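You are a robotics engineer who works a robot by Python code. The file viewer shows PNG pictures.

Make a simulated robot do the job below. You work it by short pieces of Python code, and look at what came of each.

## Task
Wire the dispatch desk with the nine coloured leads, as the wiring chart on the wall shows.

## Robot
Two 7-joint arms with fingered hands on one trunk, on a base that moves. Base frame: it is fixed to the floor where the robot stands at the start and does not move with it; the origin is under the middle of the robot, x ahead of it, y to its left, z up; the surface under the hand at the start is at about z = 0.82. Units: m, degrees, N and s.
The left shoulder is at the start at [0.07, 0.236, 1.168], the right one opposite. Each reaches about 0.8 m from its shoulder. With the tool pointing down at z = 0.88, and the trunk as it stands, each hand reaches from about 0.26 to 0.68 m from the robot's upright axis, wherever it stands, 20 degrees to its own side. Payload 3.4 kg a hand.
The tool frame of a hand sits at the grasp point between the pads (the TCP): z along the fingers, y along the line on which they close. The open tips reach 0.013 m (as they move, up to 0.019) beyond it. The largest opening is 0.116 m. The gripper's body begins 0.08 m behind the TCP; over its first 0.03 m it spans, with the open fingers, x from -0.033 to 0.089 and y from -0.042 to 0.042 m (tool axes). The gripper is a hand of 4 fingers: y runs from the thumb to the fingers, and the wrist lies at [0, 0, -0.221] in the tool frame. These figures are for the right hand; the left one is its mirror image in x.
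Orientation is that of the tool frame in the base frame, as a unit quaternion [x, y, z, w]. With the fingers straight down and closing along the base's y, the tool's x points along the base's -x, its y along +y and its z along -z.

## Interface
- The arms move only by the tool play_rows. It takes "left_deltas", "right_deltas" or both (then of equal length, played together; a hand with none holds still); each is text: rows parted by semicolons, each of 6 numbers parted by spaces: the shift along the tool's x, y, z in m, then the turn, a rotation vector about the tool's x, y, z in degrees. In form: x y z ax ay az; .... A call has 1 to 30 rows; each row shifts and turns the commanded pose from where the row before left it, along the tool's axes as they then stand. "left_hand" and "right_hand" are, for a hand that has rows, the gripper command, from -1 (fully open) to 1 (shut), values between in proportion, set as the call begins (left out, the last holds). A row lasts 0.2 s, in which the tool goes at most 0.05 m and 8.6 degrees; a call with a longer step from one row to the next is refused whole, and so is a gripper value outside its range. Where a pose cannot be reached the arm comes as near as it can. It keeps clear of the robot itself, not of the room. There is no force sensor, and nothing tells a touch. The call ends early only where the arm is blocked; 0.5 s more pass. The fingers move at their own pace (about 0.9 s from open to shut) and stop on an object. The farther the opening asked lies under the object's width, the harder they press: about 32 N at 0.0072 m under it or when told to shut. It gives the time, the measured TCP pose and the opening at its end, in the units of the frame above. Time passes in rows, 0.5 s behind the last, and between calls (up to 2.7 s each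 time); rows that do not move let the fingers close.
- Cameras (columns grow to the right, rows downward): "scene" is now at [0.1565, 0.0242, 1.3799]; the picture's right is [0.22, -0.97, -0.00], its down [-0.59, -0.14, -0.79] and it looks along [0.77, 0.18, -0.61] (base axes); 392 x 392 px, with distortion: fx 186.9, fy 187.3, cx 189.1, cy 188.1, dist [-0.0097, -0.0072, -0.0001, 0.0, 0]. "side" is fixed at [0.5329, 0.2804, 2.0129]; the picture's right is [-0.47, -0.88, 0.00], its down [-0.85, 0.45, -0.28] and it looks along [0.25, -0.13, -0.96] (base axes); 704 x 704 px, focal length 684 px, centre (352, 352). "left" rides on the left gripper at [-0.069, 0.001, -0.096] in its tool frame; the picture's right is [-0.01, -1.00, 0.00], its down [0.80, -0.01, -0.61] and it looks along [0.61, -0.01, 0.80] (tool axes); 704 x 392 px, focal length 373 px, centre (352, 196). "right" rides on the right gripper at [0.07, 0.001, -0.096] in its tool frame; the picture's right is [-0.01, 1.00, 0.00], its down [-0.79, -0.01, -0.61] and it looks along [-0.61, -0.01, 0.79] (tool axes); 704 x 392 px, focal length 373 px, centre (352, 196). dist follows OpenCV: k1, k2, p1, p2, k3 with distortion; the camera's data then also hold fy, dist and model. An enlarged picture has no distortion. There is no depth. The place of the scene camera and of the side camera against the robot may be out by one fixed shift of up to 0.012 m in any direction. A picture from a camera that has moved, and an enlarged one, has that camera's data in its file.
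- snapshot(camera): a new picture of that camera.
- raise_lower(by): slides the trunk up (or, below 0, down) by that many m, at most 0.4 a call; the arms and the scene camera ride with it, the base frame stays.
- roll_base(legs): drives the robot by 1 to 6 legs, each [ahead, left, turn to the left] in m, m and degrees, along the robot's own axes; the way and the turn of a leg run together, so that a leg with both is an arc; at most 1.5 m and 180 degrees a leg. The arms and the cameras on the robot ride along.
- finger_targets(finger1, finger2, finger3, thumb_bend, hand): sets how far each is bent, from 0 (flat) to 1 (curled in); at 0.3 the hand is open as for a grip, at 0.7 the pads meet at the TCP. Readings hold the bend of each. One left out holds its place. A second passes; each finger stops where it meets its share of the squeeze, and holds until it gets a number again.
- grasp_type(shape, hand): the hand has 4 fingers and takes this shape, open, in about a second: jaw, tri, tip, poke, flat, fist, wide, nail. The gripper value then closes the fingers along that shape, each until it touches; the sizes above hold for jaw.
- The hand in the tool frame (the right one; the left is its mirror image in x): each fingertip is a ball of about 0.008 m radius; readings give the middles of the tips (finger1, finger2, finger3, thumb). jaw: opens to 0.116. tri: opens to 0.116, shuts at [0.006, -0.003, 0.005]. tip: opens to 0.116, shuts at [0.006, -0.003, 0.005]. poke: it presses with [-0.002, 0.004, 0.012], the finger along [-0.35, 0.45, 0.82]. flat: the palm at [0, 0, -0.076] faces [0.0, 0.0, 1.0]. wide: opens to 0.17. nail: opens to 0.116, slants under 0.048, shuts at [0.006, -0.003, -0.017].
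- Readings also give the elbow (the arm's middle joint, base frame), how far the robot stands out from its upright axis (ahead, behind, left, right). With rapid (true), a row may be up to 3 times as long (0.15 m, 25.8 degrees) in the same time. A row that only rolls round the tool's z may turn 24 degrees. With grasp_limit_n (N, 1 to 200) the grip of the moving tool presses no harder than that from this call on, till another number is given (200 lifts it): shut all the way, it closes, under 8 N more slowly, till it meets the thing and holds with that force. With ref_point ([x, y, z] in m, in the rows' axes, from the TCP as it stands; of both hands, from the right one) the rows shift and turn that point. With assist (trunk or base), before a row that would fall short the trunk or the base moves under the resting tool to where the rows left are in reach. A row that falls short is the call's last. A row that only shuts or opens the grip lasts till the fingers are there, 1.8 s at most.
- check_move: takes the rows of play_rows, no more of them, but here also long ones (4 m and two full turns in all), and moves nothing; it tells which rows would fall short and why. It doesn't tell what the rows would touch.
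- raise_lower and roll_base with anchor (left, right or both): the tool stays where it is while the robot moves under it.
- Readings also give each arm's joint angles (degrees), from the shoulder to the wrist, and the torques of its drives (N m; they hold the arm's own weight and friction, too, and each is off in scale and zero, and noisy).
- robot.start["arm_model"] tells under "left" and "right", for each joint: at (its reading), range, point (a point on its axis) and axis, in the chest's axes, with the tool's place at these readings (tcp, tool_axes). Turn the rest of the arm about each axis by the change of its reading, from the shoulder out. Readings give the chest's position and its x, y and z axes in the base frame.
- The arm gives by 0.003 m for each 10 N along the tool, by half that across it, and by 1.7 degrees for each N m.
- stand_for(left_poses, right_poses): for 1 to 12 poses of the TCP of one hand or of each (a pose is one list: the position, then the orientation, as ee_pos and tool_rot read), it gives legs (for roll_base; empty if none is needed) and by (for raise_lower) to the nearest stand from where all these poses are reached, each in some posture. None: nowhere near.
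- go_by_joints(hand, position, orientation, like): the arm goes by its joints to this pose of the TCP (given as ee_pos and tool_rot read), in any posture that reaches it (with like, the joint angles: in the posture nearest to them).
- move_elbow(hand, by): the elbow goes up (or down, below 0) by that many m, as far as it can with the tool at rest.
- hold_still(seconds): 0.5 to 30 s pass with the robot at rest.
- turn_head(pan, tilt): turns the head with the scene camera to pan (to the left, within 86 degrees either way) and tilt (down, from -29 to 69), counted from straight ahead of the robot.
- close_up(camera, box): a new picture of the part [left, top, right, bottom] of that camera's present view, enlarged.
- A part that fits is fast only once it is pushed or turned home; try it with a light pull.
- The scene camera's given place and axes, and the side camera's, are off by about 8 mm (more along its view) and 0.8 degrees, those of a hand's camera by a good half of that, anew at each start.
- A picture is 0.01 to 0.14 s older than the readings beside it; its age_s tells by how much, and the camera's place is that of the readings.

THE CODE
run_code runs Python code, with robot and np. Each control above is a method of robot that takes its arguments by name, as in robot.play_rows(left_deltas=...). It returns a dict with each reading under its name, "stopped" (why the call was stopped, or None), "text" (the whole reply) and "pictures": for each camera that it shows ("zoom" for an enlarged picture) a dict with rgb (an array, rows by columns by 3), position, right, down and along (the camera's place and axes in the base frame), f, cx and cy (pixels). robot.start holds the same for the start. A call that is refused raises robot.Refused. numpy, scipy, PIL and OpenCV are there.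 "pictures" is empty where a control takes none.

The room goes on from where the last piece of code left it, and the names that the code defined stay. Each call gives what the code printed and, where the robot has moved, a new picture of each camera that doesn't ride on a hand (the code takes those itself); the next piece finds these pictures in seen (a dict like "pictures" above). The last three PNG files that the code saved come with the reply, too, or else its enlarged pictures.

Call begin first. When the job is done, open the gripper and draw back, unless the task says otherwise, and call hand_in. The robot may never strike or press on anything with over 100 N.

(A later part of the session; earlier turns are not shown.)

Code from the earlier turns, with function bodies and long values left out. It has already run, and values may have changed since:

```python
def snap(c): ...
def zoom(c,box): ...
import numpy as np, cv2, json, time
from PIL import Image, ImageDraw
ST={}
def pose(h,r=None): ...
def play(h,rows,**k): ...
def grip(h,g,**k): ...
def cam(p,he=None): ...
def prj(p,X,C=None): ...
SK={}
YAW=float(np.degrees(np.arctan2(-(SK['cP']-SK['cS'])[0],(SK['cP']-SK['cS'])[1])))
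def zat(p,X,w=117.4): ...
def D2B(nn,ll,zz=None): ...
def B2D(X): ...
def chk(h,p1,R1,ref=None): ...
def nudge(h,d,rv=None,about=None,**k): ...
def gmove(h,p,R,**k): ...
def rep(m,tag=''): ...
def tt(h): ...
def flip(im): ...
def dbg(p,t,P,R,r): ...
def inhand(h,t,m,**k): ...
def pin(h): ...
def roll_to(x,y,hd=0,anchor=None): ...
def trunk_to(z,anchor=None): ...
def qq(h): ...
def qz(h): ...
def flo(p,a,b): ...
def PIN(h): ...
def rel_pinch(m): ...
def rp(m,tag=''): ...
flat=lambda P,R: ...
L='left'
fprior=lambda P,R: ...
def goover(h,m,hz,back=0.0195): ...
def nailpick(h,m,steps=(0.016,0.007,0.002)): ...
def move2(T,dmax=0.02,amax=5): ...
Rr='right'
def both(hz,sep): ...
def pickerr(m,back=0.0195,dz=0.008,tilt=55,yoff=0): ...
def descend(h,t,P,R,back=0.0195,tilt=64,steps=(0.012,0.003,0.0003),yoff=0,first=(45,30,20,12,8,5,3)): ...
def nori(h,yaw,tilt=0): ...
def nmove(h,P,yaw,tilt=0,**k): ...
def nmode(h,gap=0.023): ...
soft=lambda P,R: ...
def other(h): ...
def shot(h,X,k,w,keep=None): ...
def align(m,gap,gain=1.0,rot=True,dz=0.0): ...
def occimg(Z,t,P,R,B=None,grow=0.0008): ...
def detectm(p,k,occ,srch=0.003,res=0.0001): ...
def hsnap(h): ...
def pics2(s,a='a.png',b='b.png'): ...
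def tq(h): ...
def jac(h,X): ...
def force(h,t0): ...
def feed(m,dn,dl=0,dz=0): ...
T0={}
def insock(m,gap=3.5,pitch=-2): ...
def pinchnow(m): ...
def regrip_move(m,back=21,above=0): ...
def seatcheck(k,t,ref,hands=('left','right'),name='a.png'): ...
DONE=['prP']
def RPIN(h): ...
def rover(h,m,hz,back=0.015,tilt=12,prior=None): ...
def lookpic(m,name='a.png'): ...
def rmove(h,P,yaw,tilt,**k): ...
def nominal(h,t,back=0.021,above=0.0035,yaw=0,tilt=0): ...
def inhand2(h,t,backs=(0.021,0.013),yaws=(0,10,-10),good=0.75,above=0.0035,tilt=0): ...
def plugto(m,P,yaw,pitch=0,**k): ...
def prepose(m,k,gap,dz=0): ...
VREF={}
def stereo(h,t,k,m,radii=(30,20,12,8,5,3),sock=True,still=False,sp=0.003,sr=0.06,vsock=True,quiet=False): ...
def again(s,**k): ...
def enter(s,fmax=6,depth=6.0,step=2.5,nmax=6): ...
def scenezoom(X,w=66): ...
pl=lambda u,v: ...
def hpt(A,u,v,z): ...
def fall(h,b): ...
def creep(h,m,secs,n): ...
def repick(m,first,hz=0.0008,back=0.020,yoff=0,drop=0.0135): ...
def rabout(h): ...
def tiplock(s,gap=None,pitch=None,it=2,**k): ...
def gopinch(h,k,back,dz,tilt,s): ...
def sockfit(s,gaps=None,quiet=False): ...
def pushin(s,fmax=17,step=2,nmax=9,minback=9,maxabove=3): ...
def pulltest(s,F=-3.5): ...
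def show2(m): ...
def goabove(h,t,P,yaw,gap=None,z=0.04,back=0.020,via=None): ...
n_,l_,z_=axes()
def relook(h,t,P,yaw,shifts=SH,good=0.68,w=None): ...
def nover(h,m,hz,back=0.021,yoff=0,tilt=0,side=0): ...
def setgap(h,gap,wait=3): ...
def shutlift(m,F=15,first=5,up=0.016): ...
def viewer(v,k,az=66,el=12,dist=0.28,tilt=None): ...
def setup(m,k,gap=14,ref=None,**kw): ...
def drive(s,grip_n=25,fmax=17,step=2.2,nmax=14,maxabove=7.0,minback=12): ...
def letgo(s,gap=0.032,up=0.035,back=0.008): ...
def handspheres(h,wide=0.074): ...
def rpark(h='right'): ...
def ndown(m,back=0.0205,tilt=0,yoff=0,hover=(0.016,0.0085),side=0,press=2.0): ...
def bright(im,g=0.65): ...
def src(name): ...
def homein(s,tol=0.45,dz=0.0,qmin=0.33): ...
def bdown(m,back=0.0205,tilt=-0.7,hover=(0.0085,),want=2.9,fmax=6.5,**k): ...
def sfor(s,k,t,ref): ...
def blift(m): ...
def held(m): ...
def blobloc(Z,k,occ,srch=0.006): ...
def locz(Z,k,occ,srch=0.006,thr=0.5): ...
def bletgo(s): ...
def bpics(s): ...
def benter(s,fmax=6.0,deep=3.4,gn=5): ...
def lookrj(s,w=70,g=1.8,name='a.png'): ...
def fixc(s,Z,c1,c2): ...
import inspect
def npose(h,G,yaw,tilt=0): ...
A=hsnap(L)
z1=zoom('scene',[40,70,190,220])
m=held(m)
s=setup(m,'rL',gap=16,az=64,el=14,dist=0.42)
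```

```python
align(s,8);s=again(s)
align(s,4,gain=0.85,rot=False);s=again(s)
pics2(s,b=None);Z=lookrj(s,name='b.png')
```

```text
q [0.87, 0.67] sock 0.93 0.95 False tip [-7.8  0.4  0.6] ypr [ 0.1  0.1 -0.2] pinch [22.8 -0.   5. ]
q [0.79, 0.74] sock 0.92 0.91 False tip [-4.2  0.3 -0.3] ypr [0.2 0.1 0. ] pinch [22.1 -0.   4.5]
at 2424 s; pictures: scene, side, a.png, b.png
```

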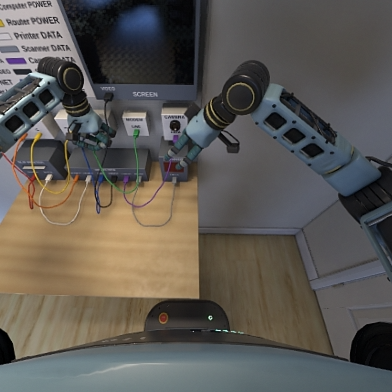

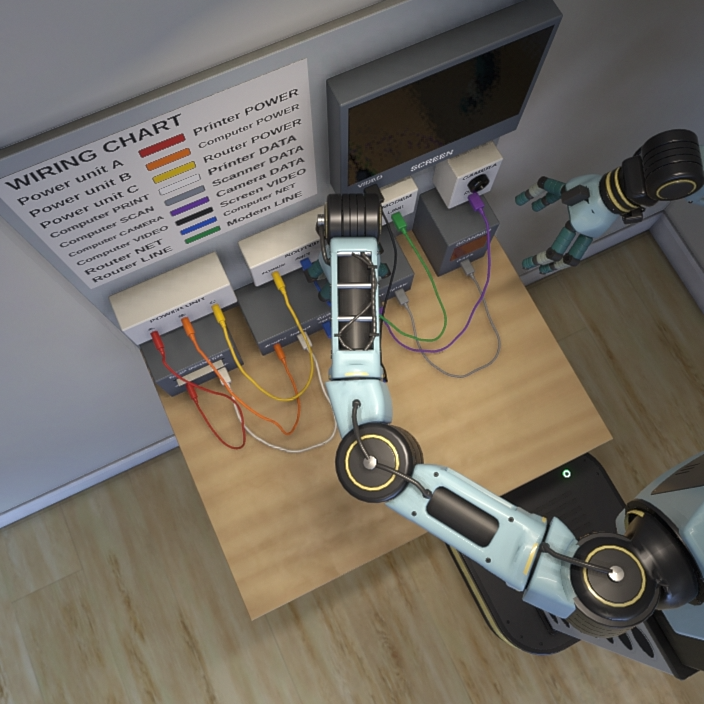

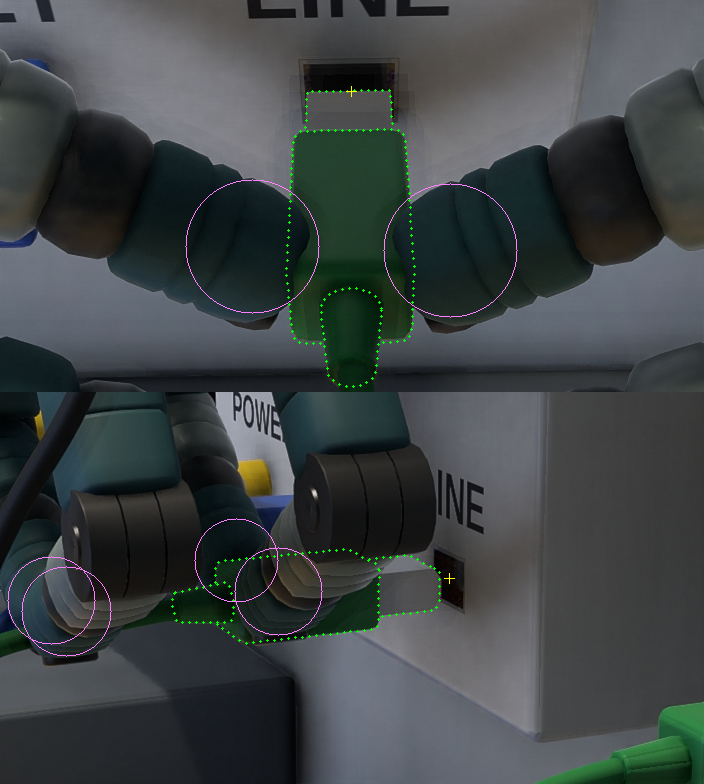

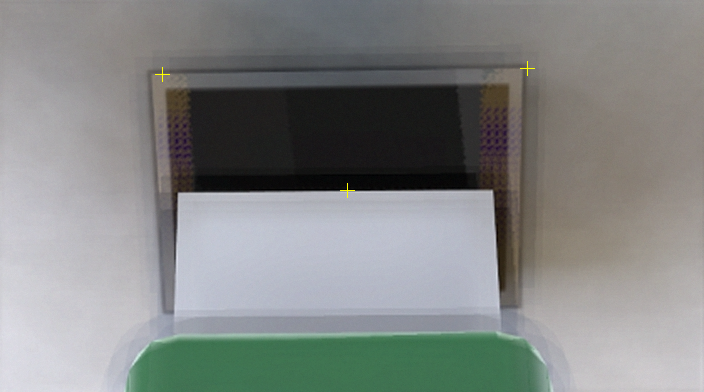

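```python
T0[L]=tq(L)
feed(s,2.0,-0.05,0.2);s=again(s)
Z=lookrj(s,name='b.png');pics2(s,b=None)
```

```text
fed 2.0 moved [ 1.2 -1.2  1.3] F [-0.4 -0.1  0.1]
q [0.84, 0.68] sock 0.84 0.72 False tip [-2.3 -0.2 -0.4] ypr [ 0.   0.5 -0.2] pinch [22.2 -0.   4.4]
at 2425 s; pictures: scene, side, b.png, a.png
```

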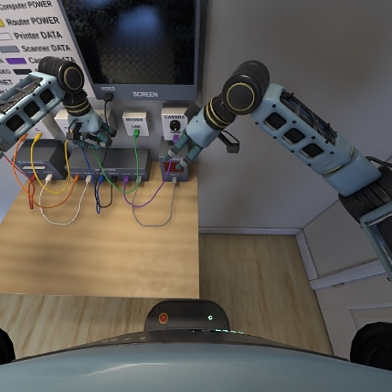

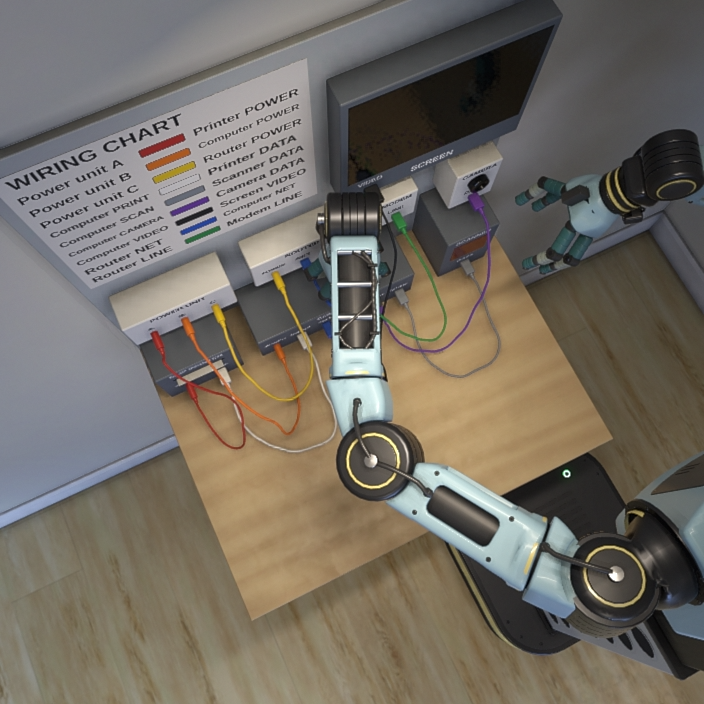

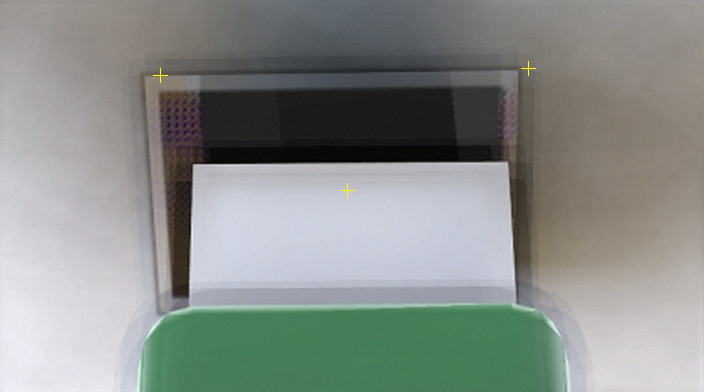

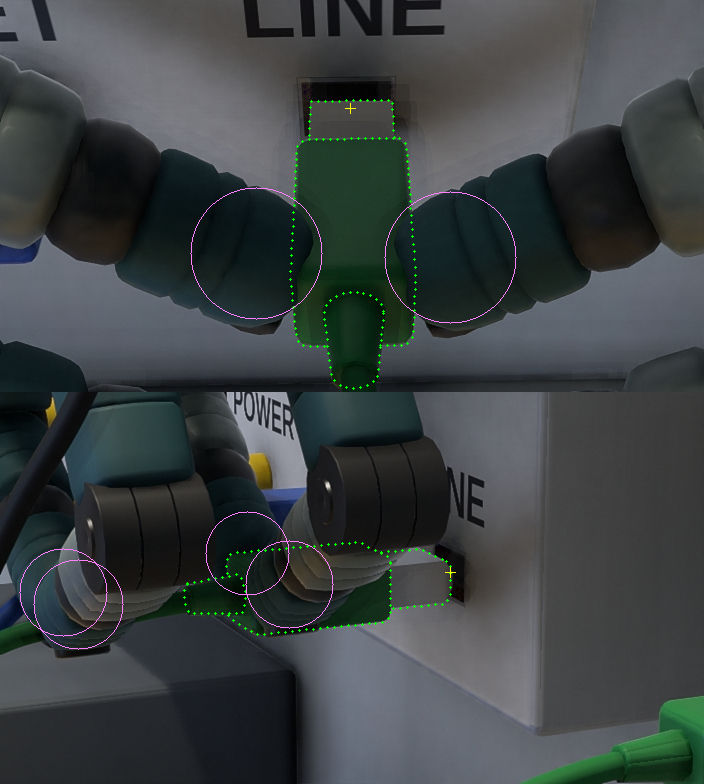

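```python
feed(s,1.2,0.5,0.3);s=again(s,vsock=False)
Z=lookrj(s,name='b.png')
```

```text
fed 1.2 moved [ 1.5 -0.1  0. ] F [-0.2 -0.3  0.2]
q [0.89, 0.32] sock 0.82 False False tip [-1.3  0.6 -0.9] ypr [0.2 1.  0. ] pinch [22.3 -0.   4.2]
at 2425 s; pictures: scene, side, b.png
```

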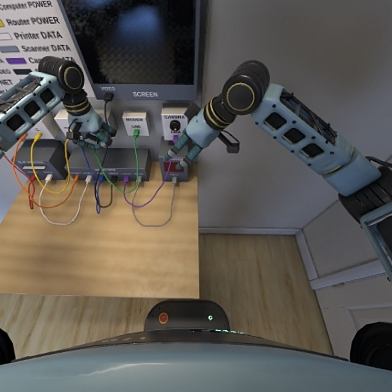

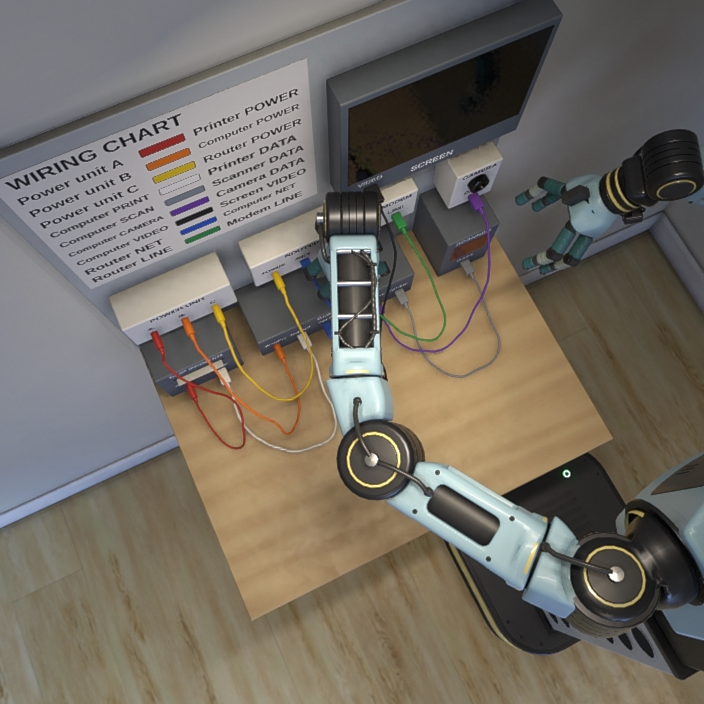

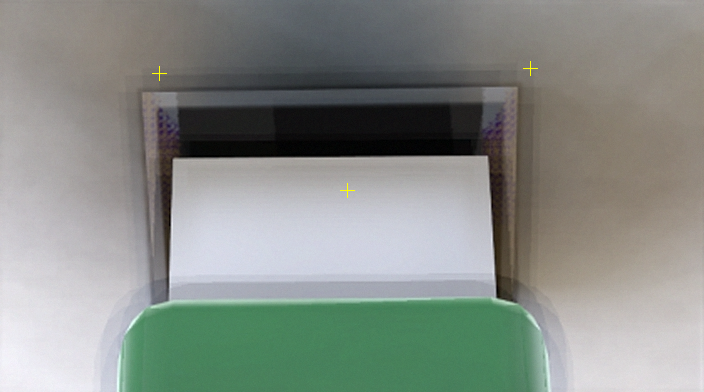

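```python
feed(s,1.5,0,0.2);feed(s,1.5,0,0)
s['tip']=np.array([1.7,0,0]);s=sockfit(s);pics2(s,b=None)
```

```text
fed 1.5 moved [ 2.4 -0.4 -0.1] F [-0.5  0.1  0.3]
  fed 1.5 moved [1.8 0.9 0.2] F [ 0.7 -0.4 -0. ]
q [0.83, 0.82] depth 2.4 ypr [0.4 1.8 0.1] pinch [22.5  0.   4.5] adc [-1.3  1.4 -0.9]
at 2427 s; pictures: scene, side, a.png
```

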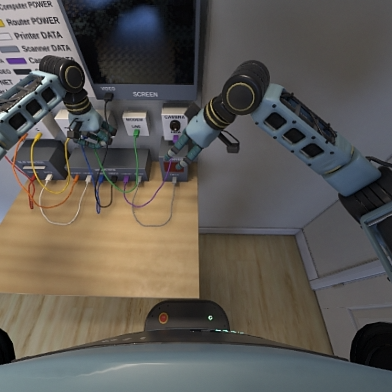

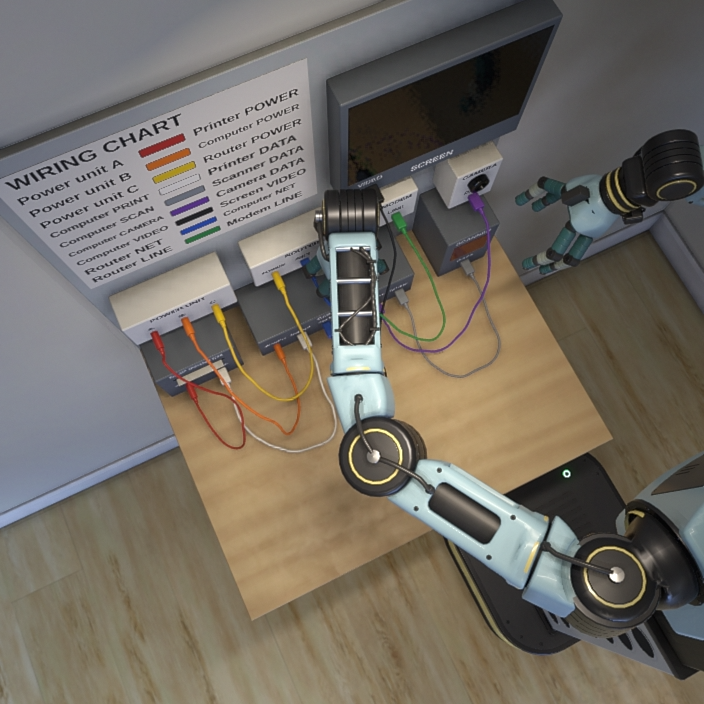

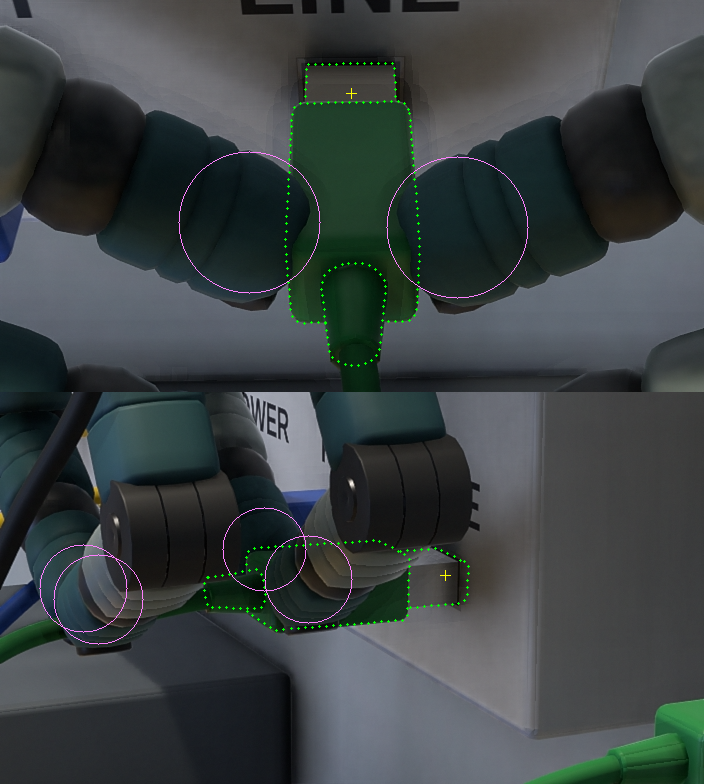

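```python
s=pushin(s,fmax=15,step=2.2,nmax=11,minback=12,maxabove=7.5);pics2(s,b=None)
```

```text
fed 2.2 moved [0.3 0.  0. ] F [ 2.2 -0.4  0.3]
q [0.82, 0.83] depth 3.5 ypr [0.4 2.4 0.3] pinch [22.5  0.   4.6] adc [-1.   0.8  0.6]
  fed 2.2 moved [ 1.5 -0.9  0.6] F [3.7 0.1 0.9]
q [0.81, 0.75] depth 5.2 ypr [-0.1  3.   0. ] pinch [22.8 -0.   5. ] adc [-0.4  1.2  0.3]
  fed 2.2 moved [ 2.5  1.9 -0.3] F [3.6 0.  1. ]
q [0.82, 0.78] depth 7.5 ypr [-0.4  1.9  0.2] pinch [22.9 -0.   5.2] adc [-0.9  1.6  0.1]
  fed 2.2 moved [ 1.2 -0.8 -0.7] F [ 8.   0.3 -0.1]
q [0.8, 0.7] depth 8.2 ypr [-0.4  1.5  0.2] pinch [22.6 -0.   5. ] adc [-1.2  1.6  0.4]
  fed 2.2 moved [0.5 0.1 0.7] F [11.4 -0.3 -0.7]
q [0.81, 0.67] depth 9.4 ypr [0.5 1.2 0.5] pinch [22.  -0.   4.6] adc [-0.6  1.1  0.2]
  fed 2.2 moved [ 5.2 -0.6 -1.8] F [ 8.9 -0.8 -0.6]
q [0.82, 0.67] depth 13.6 ypr [0.7 1.  0.7] pinch [21.9  0.   4.4] adc [ 1.2  1.2 -0.5]
  fed 2.2 moved [0.4 0.3 0.2] F [12.8 -0.2  1.4]
q [0.84, 0.67] depth 13.1 ypr [0.3 1.4 1. ] pinch [21.3 -0.   4.1] adc [ 1.   1.2 -0.6]
  fed 2.2 moved [ 0.4 -1.   0.4] F [18.8 -0.8  0.8]
q [0.82, 0.61] depth 14.2 ypr [0.1 1.5 0.8] pinch [20.9 -0.   4. ] adc [1.  0.2 0. ]
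at 2433 s; pictures: scene, side, a.png
```

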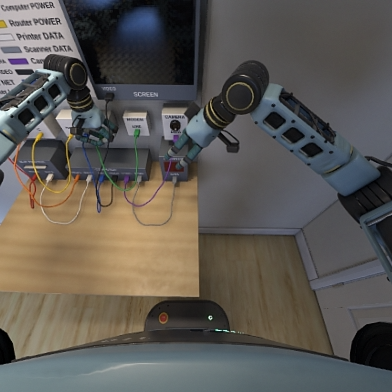

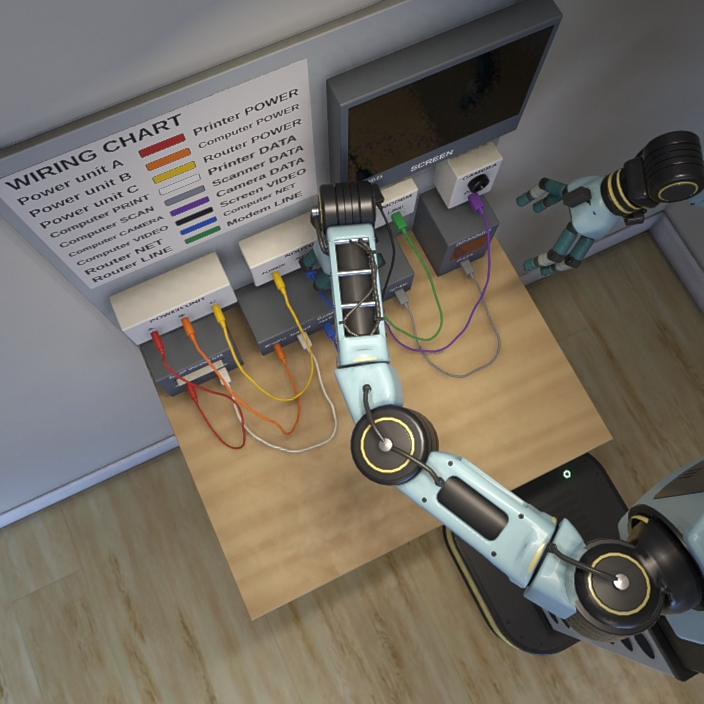

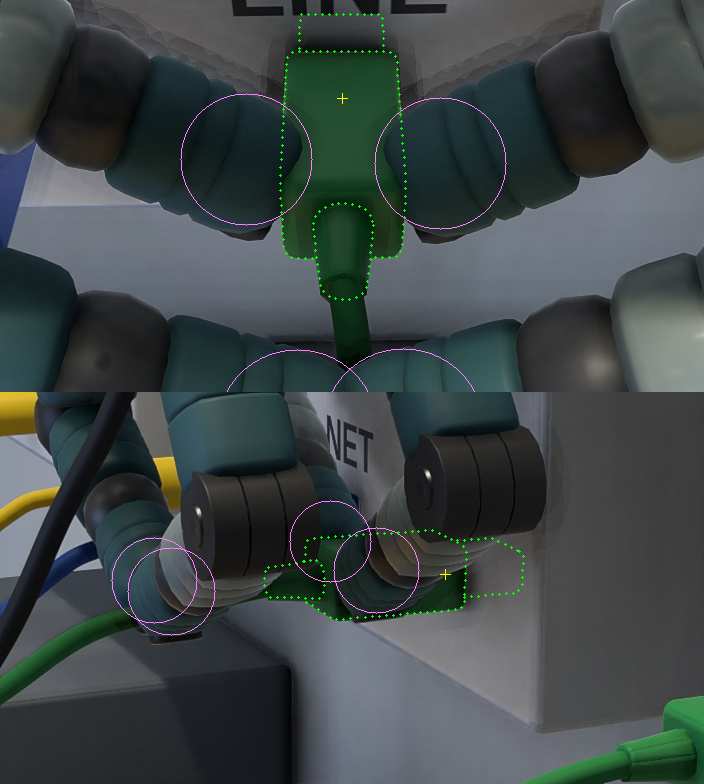

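```python
s=pulltest(s,F=-2.5);pics2(s,b=None)
```

```text
fed -3.5 moved [-0.4  0.1  0.1] F [11.1  0.1  1.8]
  fed -3.5 moved [-0.3  1.7 -0.3] F [ 1.5 -1.8  0.8]
  fed -2 moved [-0.4  0.2 -0.4] F [-3.4 -0.4 -0.8]
q [0.86, 0.83] depth 13.7 ypr [0.  0.5 0.6] pinch [22.1 -0.   4. ] adc [ 0.6  1.9 -0.1]
  fed 1.5 moved [-1.2 -1.7  1. ] F [-3.3 -1.   0.2]
at 2436 s; pictures: scene, side, a.png
```

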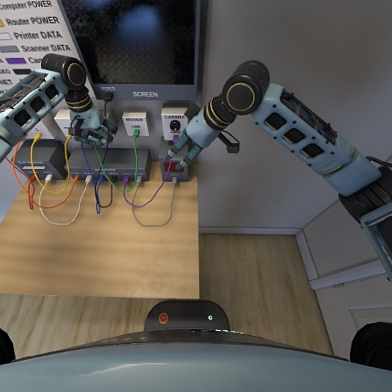

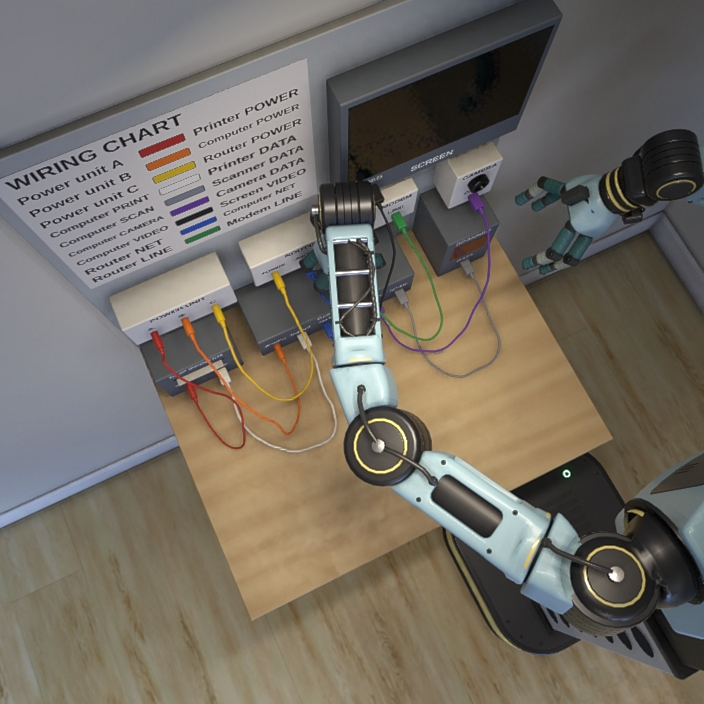

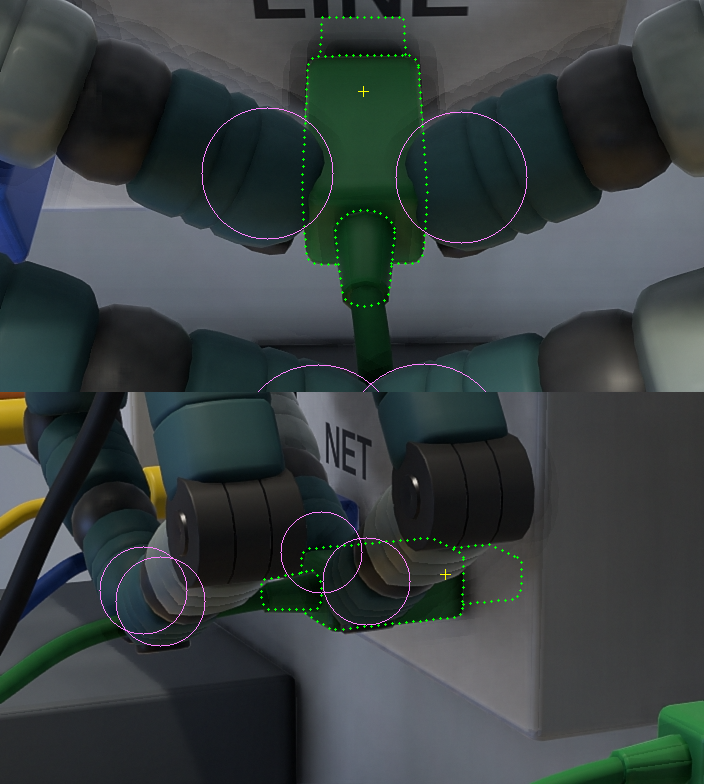

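```python
feed(s,1.5)
grip(L,1-2*0.023/0.116,grasp_limit_n=200);play(L,[[0]*6]*2)
print(force(L,T0[L]))
nudge(L,-0.006*n_+0.026*z_,dmax=0.007);print(force(L,T0[L]))
A=hsnap(L);V=hsnap(Rr);Zv=zat(V,SK['rL']-0.02*n_,w=150)
Image.fromarray(np.vstack([flip(x['rgb']) if x['down'][2]>0 else x['rgb'] for x in (A,V,Zv)])).save('b.png')
DONE.append('rL')
```

```text
fed 1.5 moved [0.4 0.1 0.1] F [ 2.4 -0.6  1.1]
[-0.6 -0.  -0.3]
[-1.2 -0.2  0.8]
at 2440 s; pictures: scene, side, b.png
```

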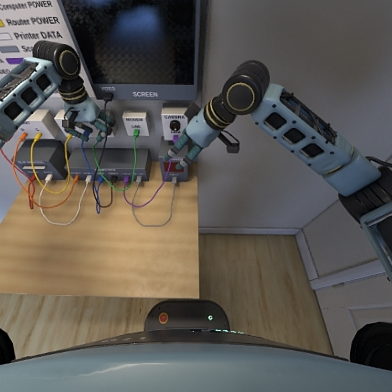

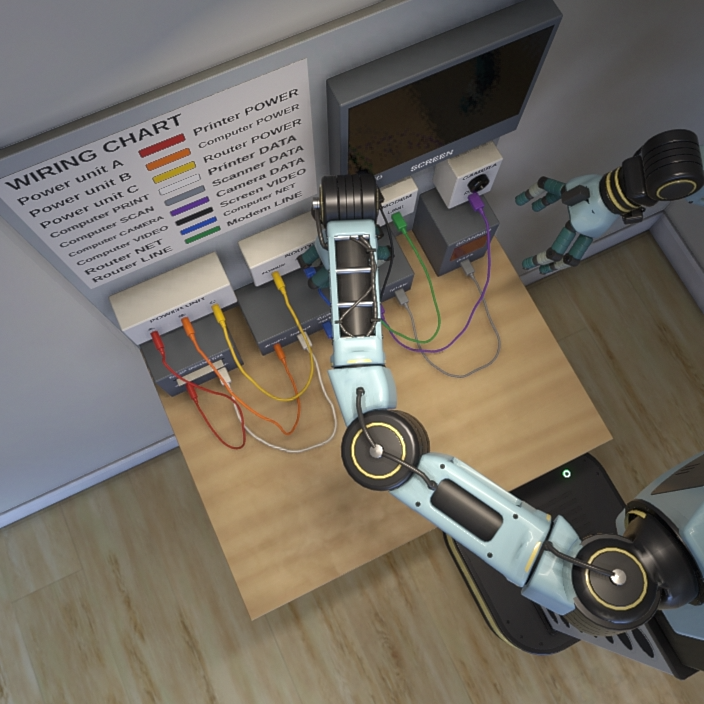

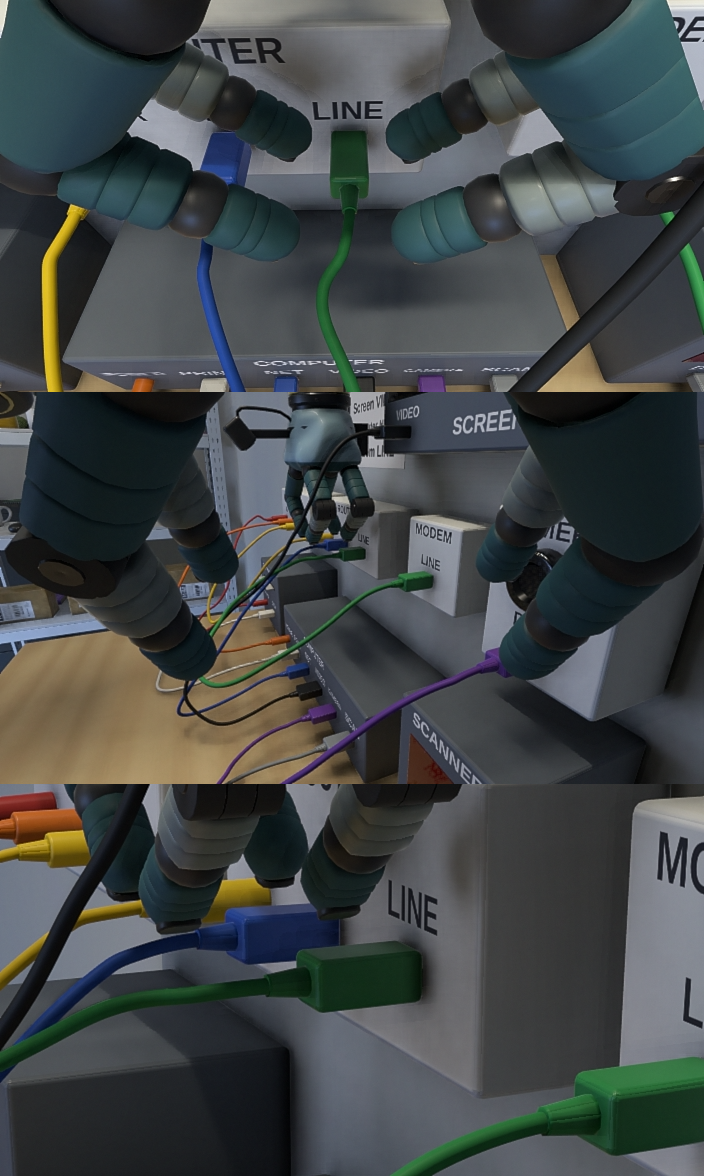

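```python
nudge(L,-0.012*n_+0.05*l_+0.012*z_,dmax=0.012);print(force(L,T0[L]),B2D(pin(L)).round(3))
nudge(L,-0.12*n_+0.01*l_+0.01*z_,dmax=0.025);print(B2D(pin(L)).round(3))
nudge(L,-0.10*n_,dmax=0.03)
V=hsnap(Rr)
ims=[zat(V,SK[k]-0.016*n_,w=w) for k,w in (('rN',130),('mL',130),('scr',130))]
Image.fromarray(np.vstack([flip(x['rgb']) if x['down'][2]>0 else x['rgb'] for x in ims])).save('a.png')
```

```text
[-0.7  0.2 -0.5] [0.898 0.176 1.055]
[0.777 0.186 1.066]
at 2445 s; pictures: scene, side, a.png
```

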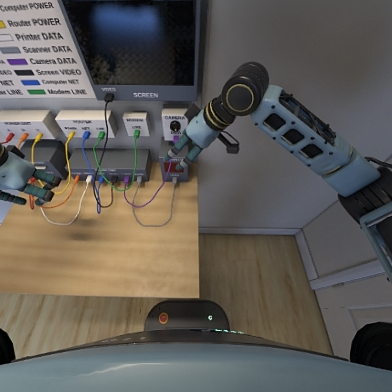

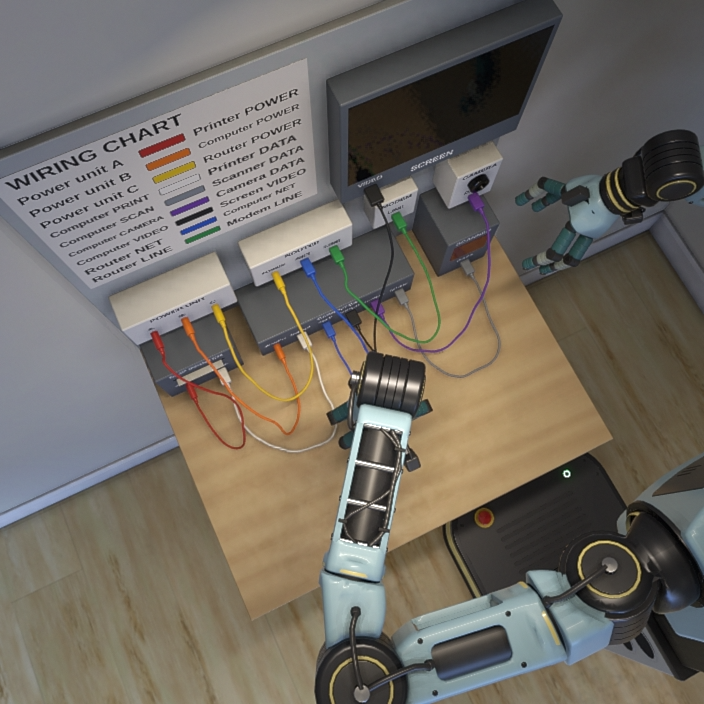

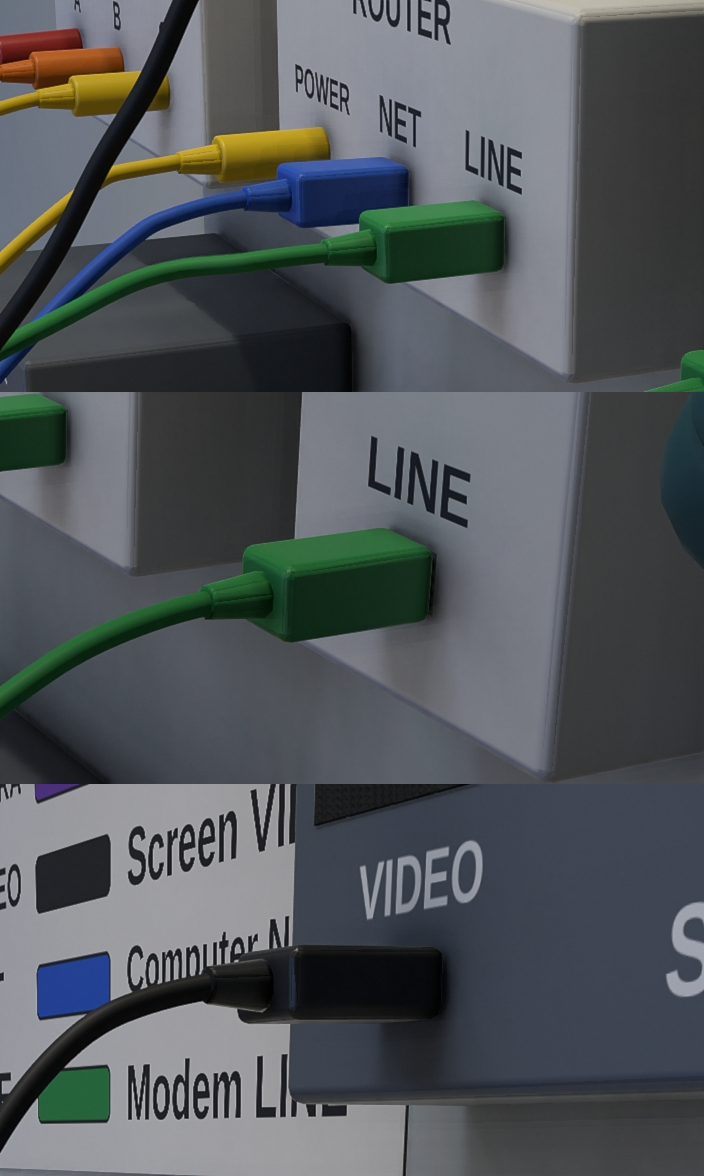

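```python
def zb(V,X,w,g=1.6):
    Z=zat(V,X,w=w);im=np.clip(Z['rgb'].astype(float)*g,0,255).astype(np.uint8)
    return flip(im) if Z['down'][2]>0 else im
V=hsnap(Rr)
Image.fromarray(np.vstack([zb(V,SK['mL']-0.006*n_,60),zb(V,SK['rL']-0.006*n_,45),zb(V,SK['rN']-0.006*n_,45)])).save('a.png')
```

```text
at 2445 s; pictures: a.png
```

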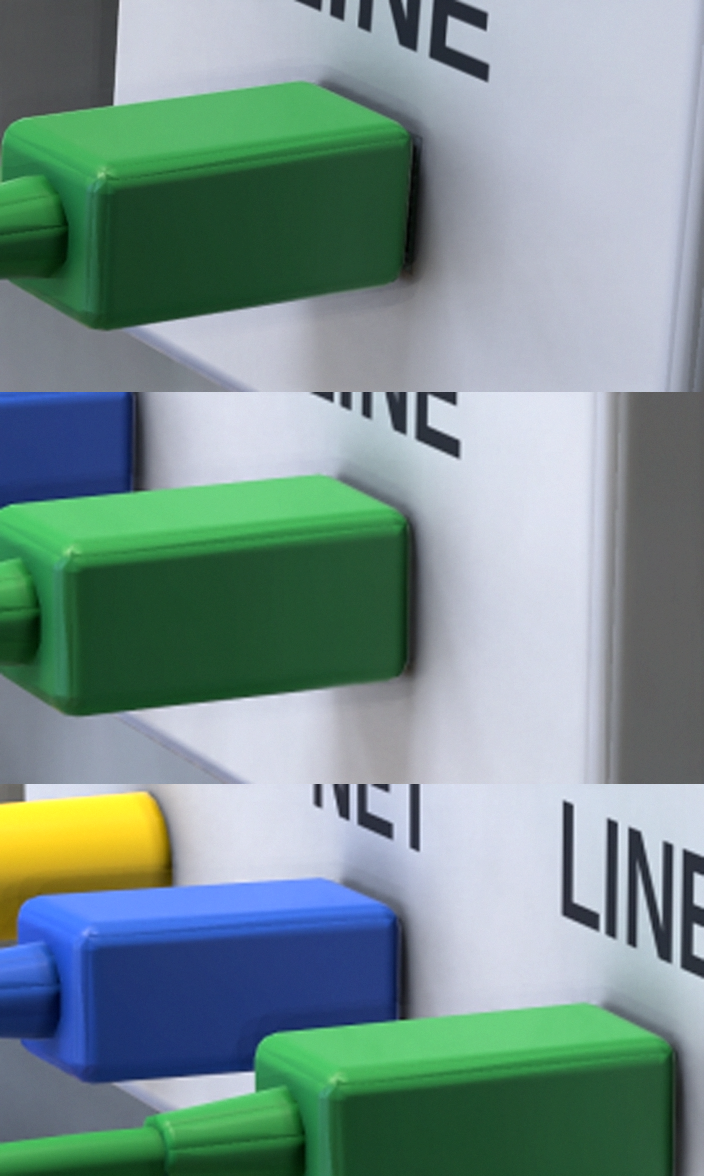

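```python
def sheet(h,ks,name='a.png',span=0.05,g=1.7):
    V=hsnap(h);ims=[]
    for k in ks:
        X=SK[k]-0.01*n_;w=max(span*373/np.linalg.norm(X-cam(V)[0]),25)
        uv=prj(V,X);Z=zat(V,X,w=w);im=Z['rgb'].astype(float);im=np.clip(im*min(3,120/max(im.mean(),1)),0,255).astype(np.uint8)
        im=np.ascontiguousarray(flip(im) if Z['down'][2]>0 else im);im=cv2.resize(im,(528,294),interpolation=cv2.INTER_AREA)
        d=cam(V)[0]-SK[k];cv2.putText(im,'%s az%.0f el%.0f'%(k,np.degrees(np.arctan2(-d@l_,-d@n_)),np.degrees(np.arcsin(d[2]/np.linalg.norm(d)))),(6,20),0,0.6,(0,255,255),2);ims.append(im)
    while len(ims)%2: ims.append(np.zeros_like(ims[0]))
    Image.fromarray(np.vstack([np.hstack(ims[i:i+2]) for i in range(0,len(ims),2)])).save(name)
sheet(Rr,['cS','cC','cV','cN','cPr','cP','prD','prP'],'a.png')
sheet(Rr,['scr','rP','pC','pB','pA','cam'],'b.png')
```

```text
at 2445 s; pictures: a.png, b.png
```

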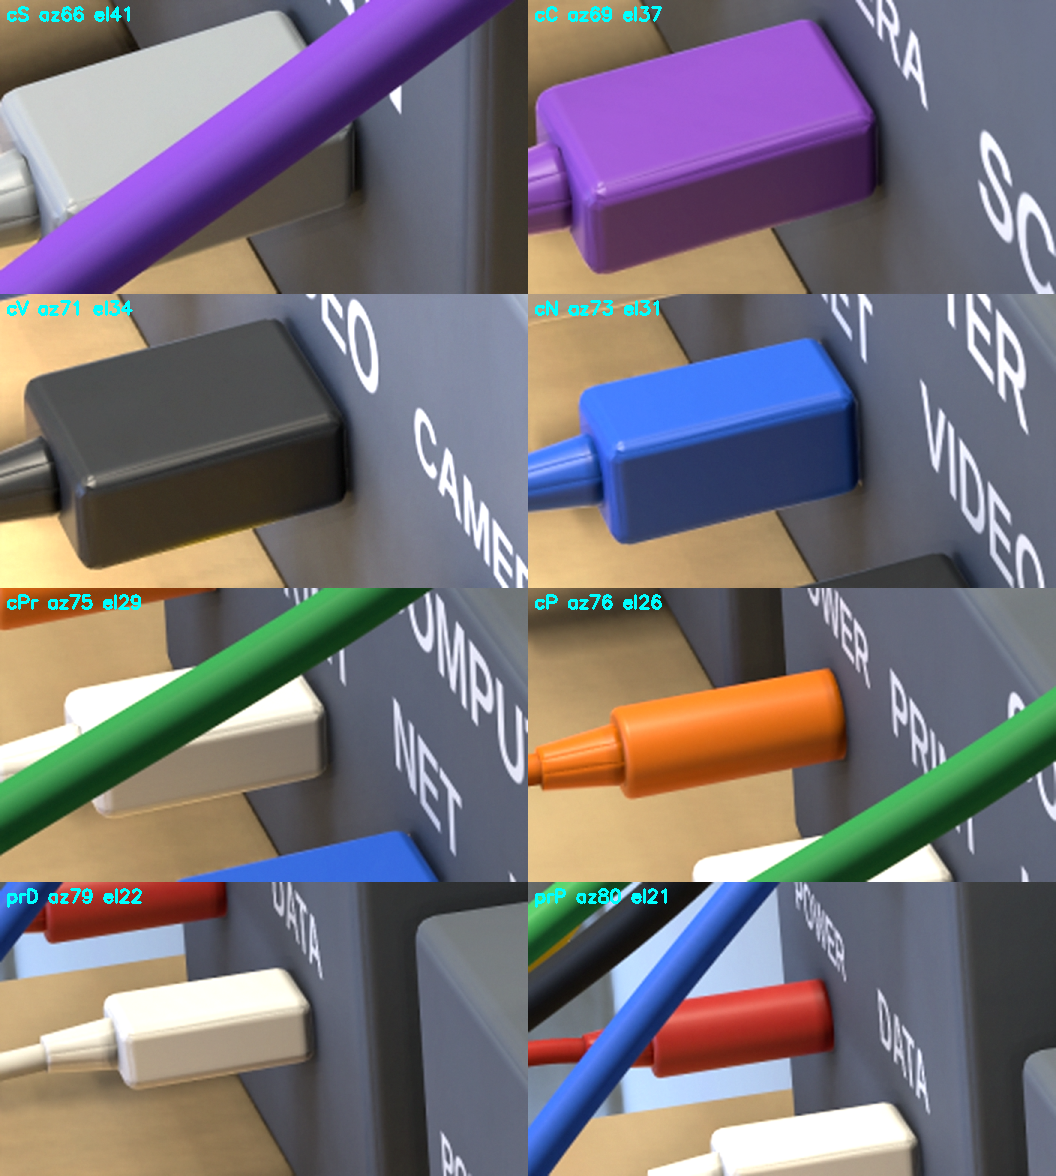

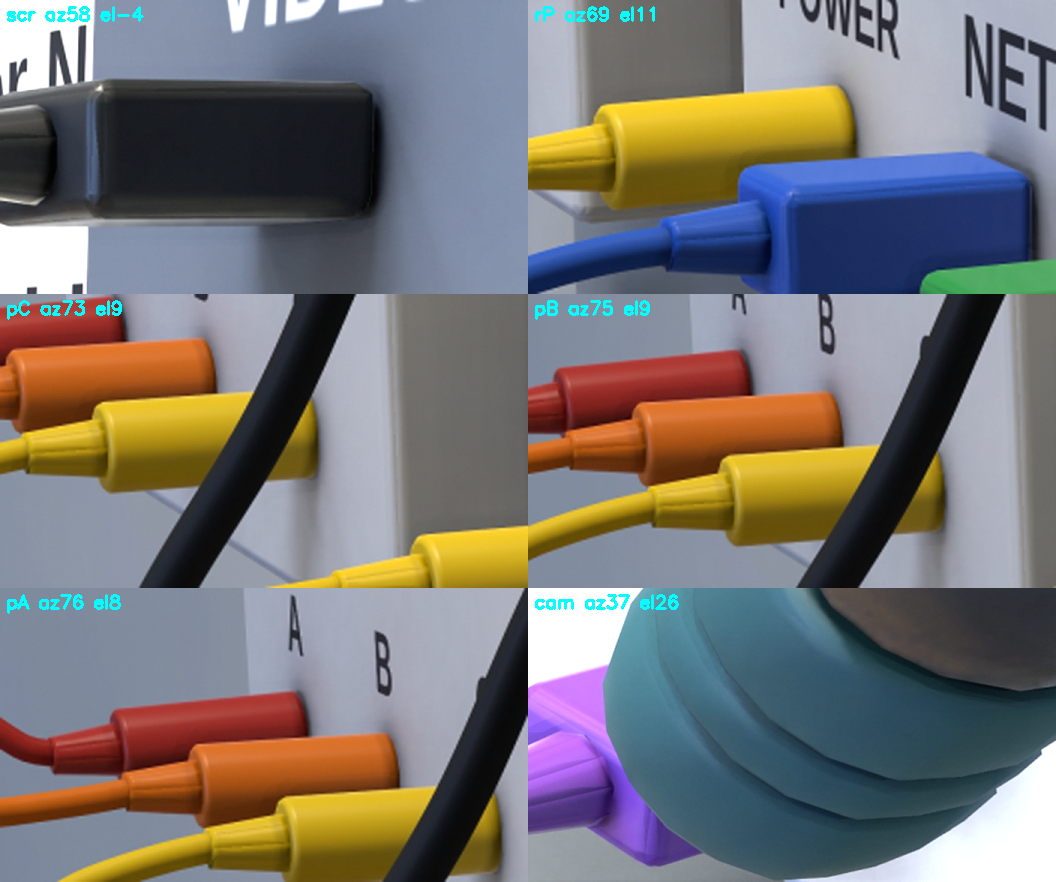

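```python
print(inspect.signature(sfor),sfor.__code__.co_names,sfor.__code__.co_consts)
T=viewer(Rr,'mL',az=66,el=11,dist=0.35);print(chk(Rr,*T)['text'][:60])
print(chk(L,*npose(L,SK['mL']-0.022*n_+0.003*z_,YAW))['text'][:100])
gmove(Rr,*T,dmax=0.02)
nmove(L,D2B(0.68,-0.003,1.048),YAW,dmax=0.03)
print(ST['left_joint_angles'] if 'left_joint_angles' in ST else '')
```

```text
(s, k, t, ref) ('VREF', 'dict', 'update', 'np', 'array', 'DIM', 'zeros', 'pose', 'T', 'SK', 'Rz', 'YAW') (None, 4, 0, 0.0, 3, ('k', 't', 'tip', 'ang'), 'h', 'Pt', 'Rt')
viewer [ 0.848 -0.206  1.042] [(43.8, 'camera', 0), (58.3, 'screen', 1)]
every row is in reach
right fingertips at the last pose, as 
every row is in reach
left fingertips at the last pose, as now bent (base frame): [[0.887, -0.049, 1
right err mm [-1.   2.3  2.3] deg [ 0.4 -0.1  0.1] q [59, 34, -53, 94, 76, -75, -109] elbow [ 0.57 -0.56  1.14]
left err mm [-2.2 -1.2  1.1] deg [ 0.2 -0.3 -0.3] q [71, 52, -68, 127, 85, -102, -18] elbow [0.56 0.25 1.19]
at 2449 s; pictures: scene, side
```

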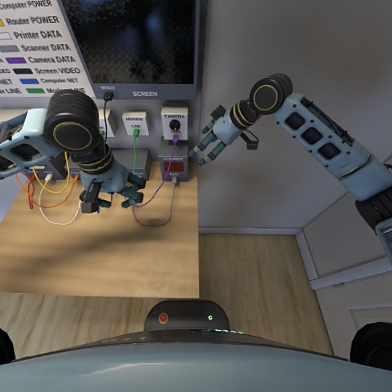

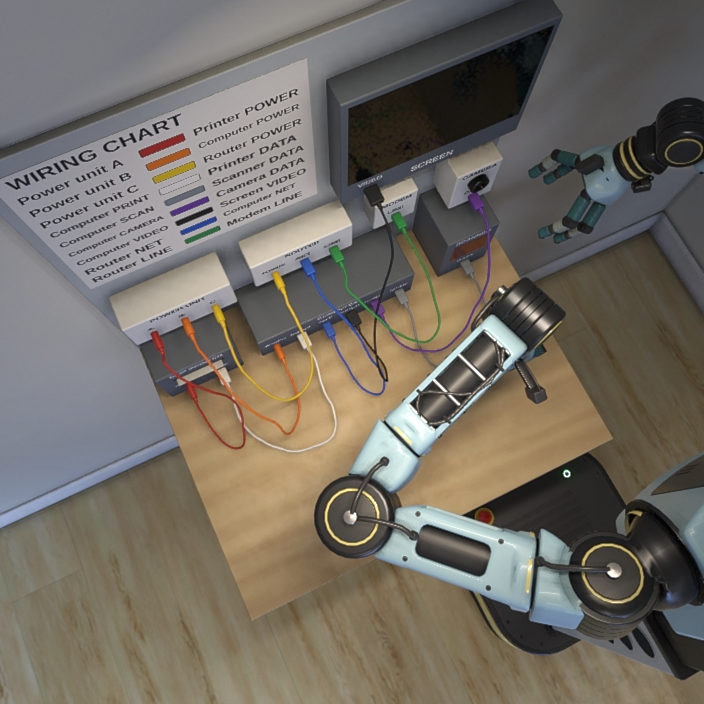

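```python
roll_to(0.288,-0.278,-1.3,anchor='both')
print(B2D(pin(L)).round(3),B2D(pose(Rr)[0]).round(3))
setgap(L,0.026)
nmove(L,D2B(0.80,-0.004,1.045),YAW,dmax=0.03)
nmove(L,D2B(0.885,-0.003,1.043),YAW,dmax=0.02)
nmove(L,SK['mL']-0.028*n_+0.026*z_,YAW,dmax=0.012)
V=hsnap(Rr);A=hsnap(L);Zv=zat(V,SK['mL']-0.02*n_,w=117.4)
Image.fromarray(np.vstack([flip(x['rgb']) if x['down'][2]>0 else x['rgb'] for x in (A,Zv)])).save('b.png')
```

```text
base (0.2895, -0.2743, -1.3) None
[0.681 0.001 1.047] [ 0.849 -0.205  1.041]
left err mm [ 1.7 -0.   2.5] deg [-0.1  0.   0.1] q [71, 53, -65, 101, 80, -102, -47] elbow [0.55 0.15 1.19]
left err mm [-0.3 -0.5  0.4] deg [-0.  -0.1  0.3] q [76, 38, -67, 73, 75, -101, -60] elbow [0.59 0.1  1.2 ]
left err mm [-1.6 -0.6 -0.9] deg [-0.1  0.   0.1] q [79, 31, -67, 58, 73, -99, -68] elbow [0.61 0.07 1.2 ]
at 2458 s; pictures: scene, side, b.png
```

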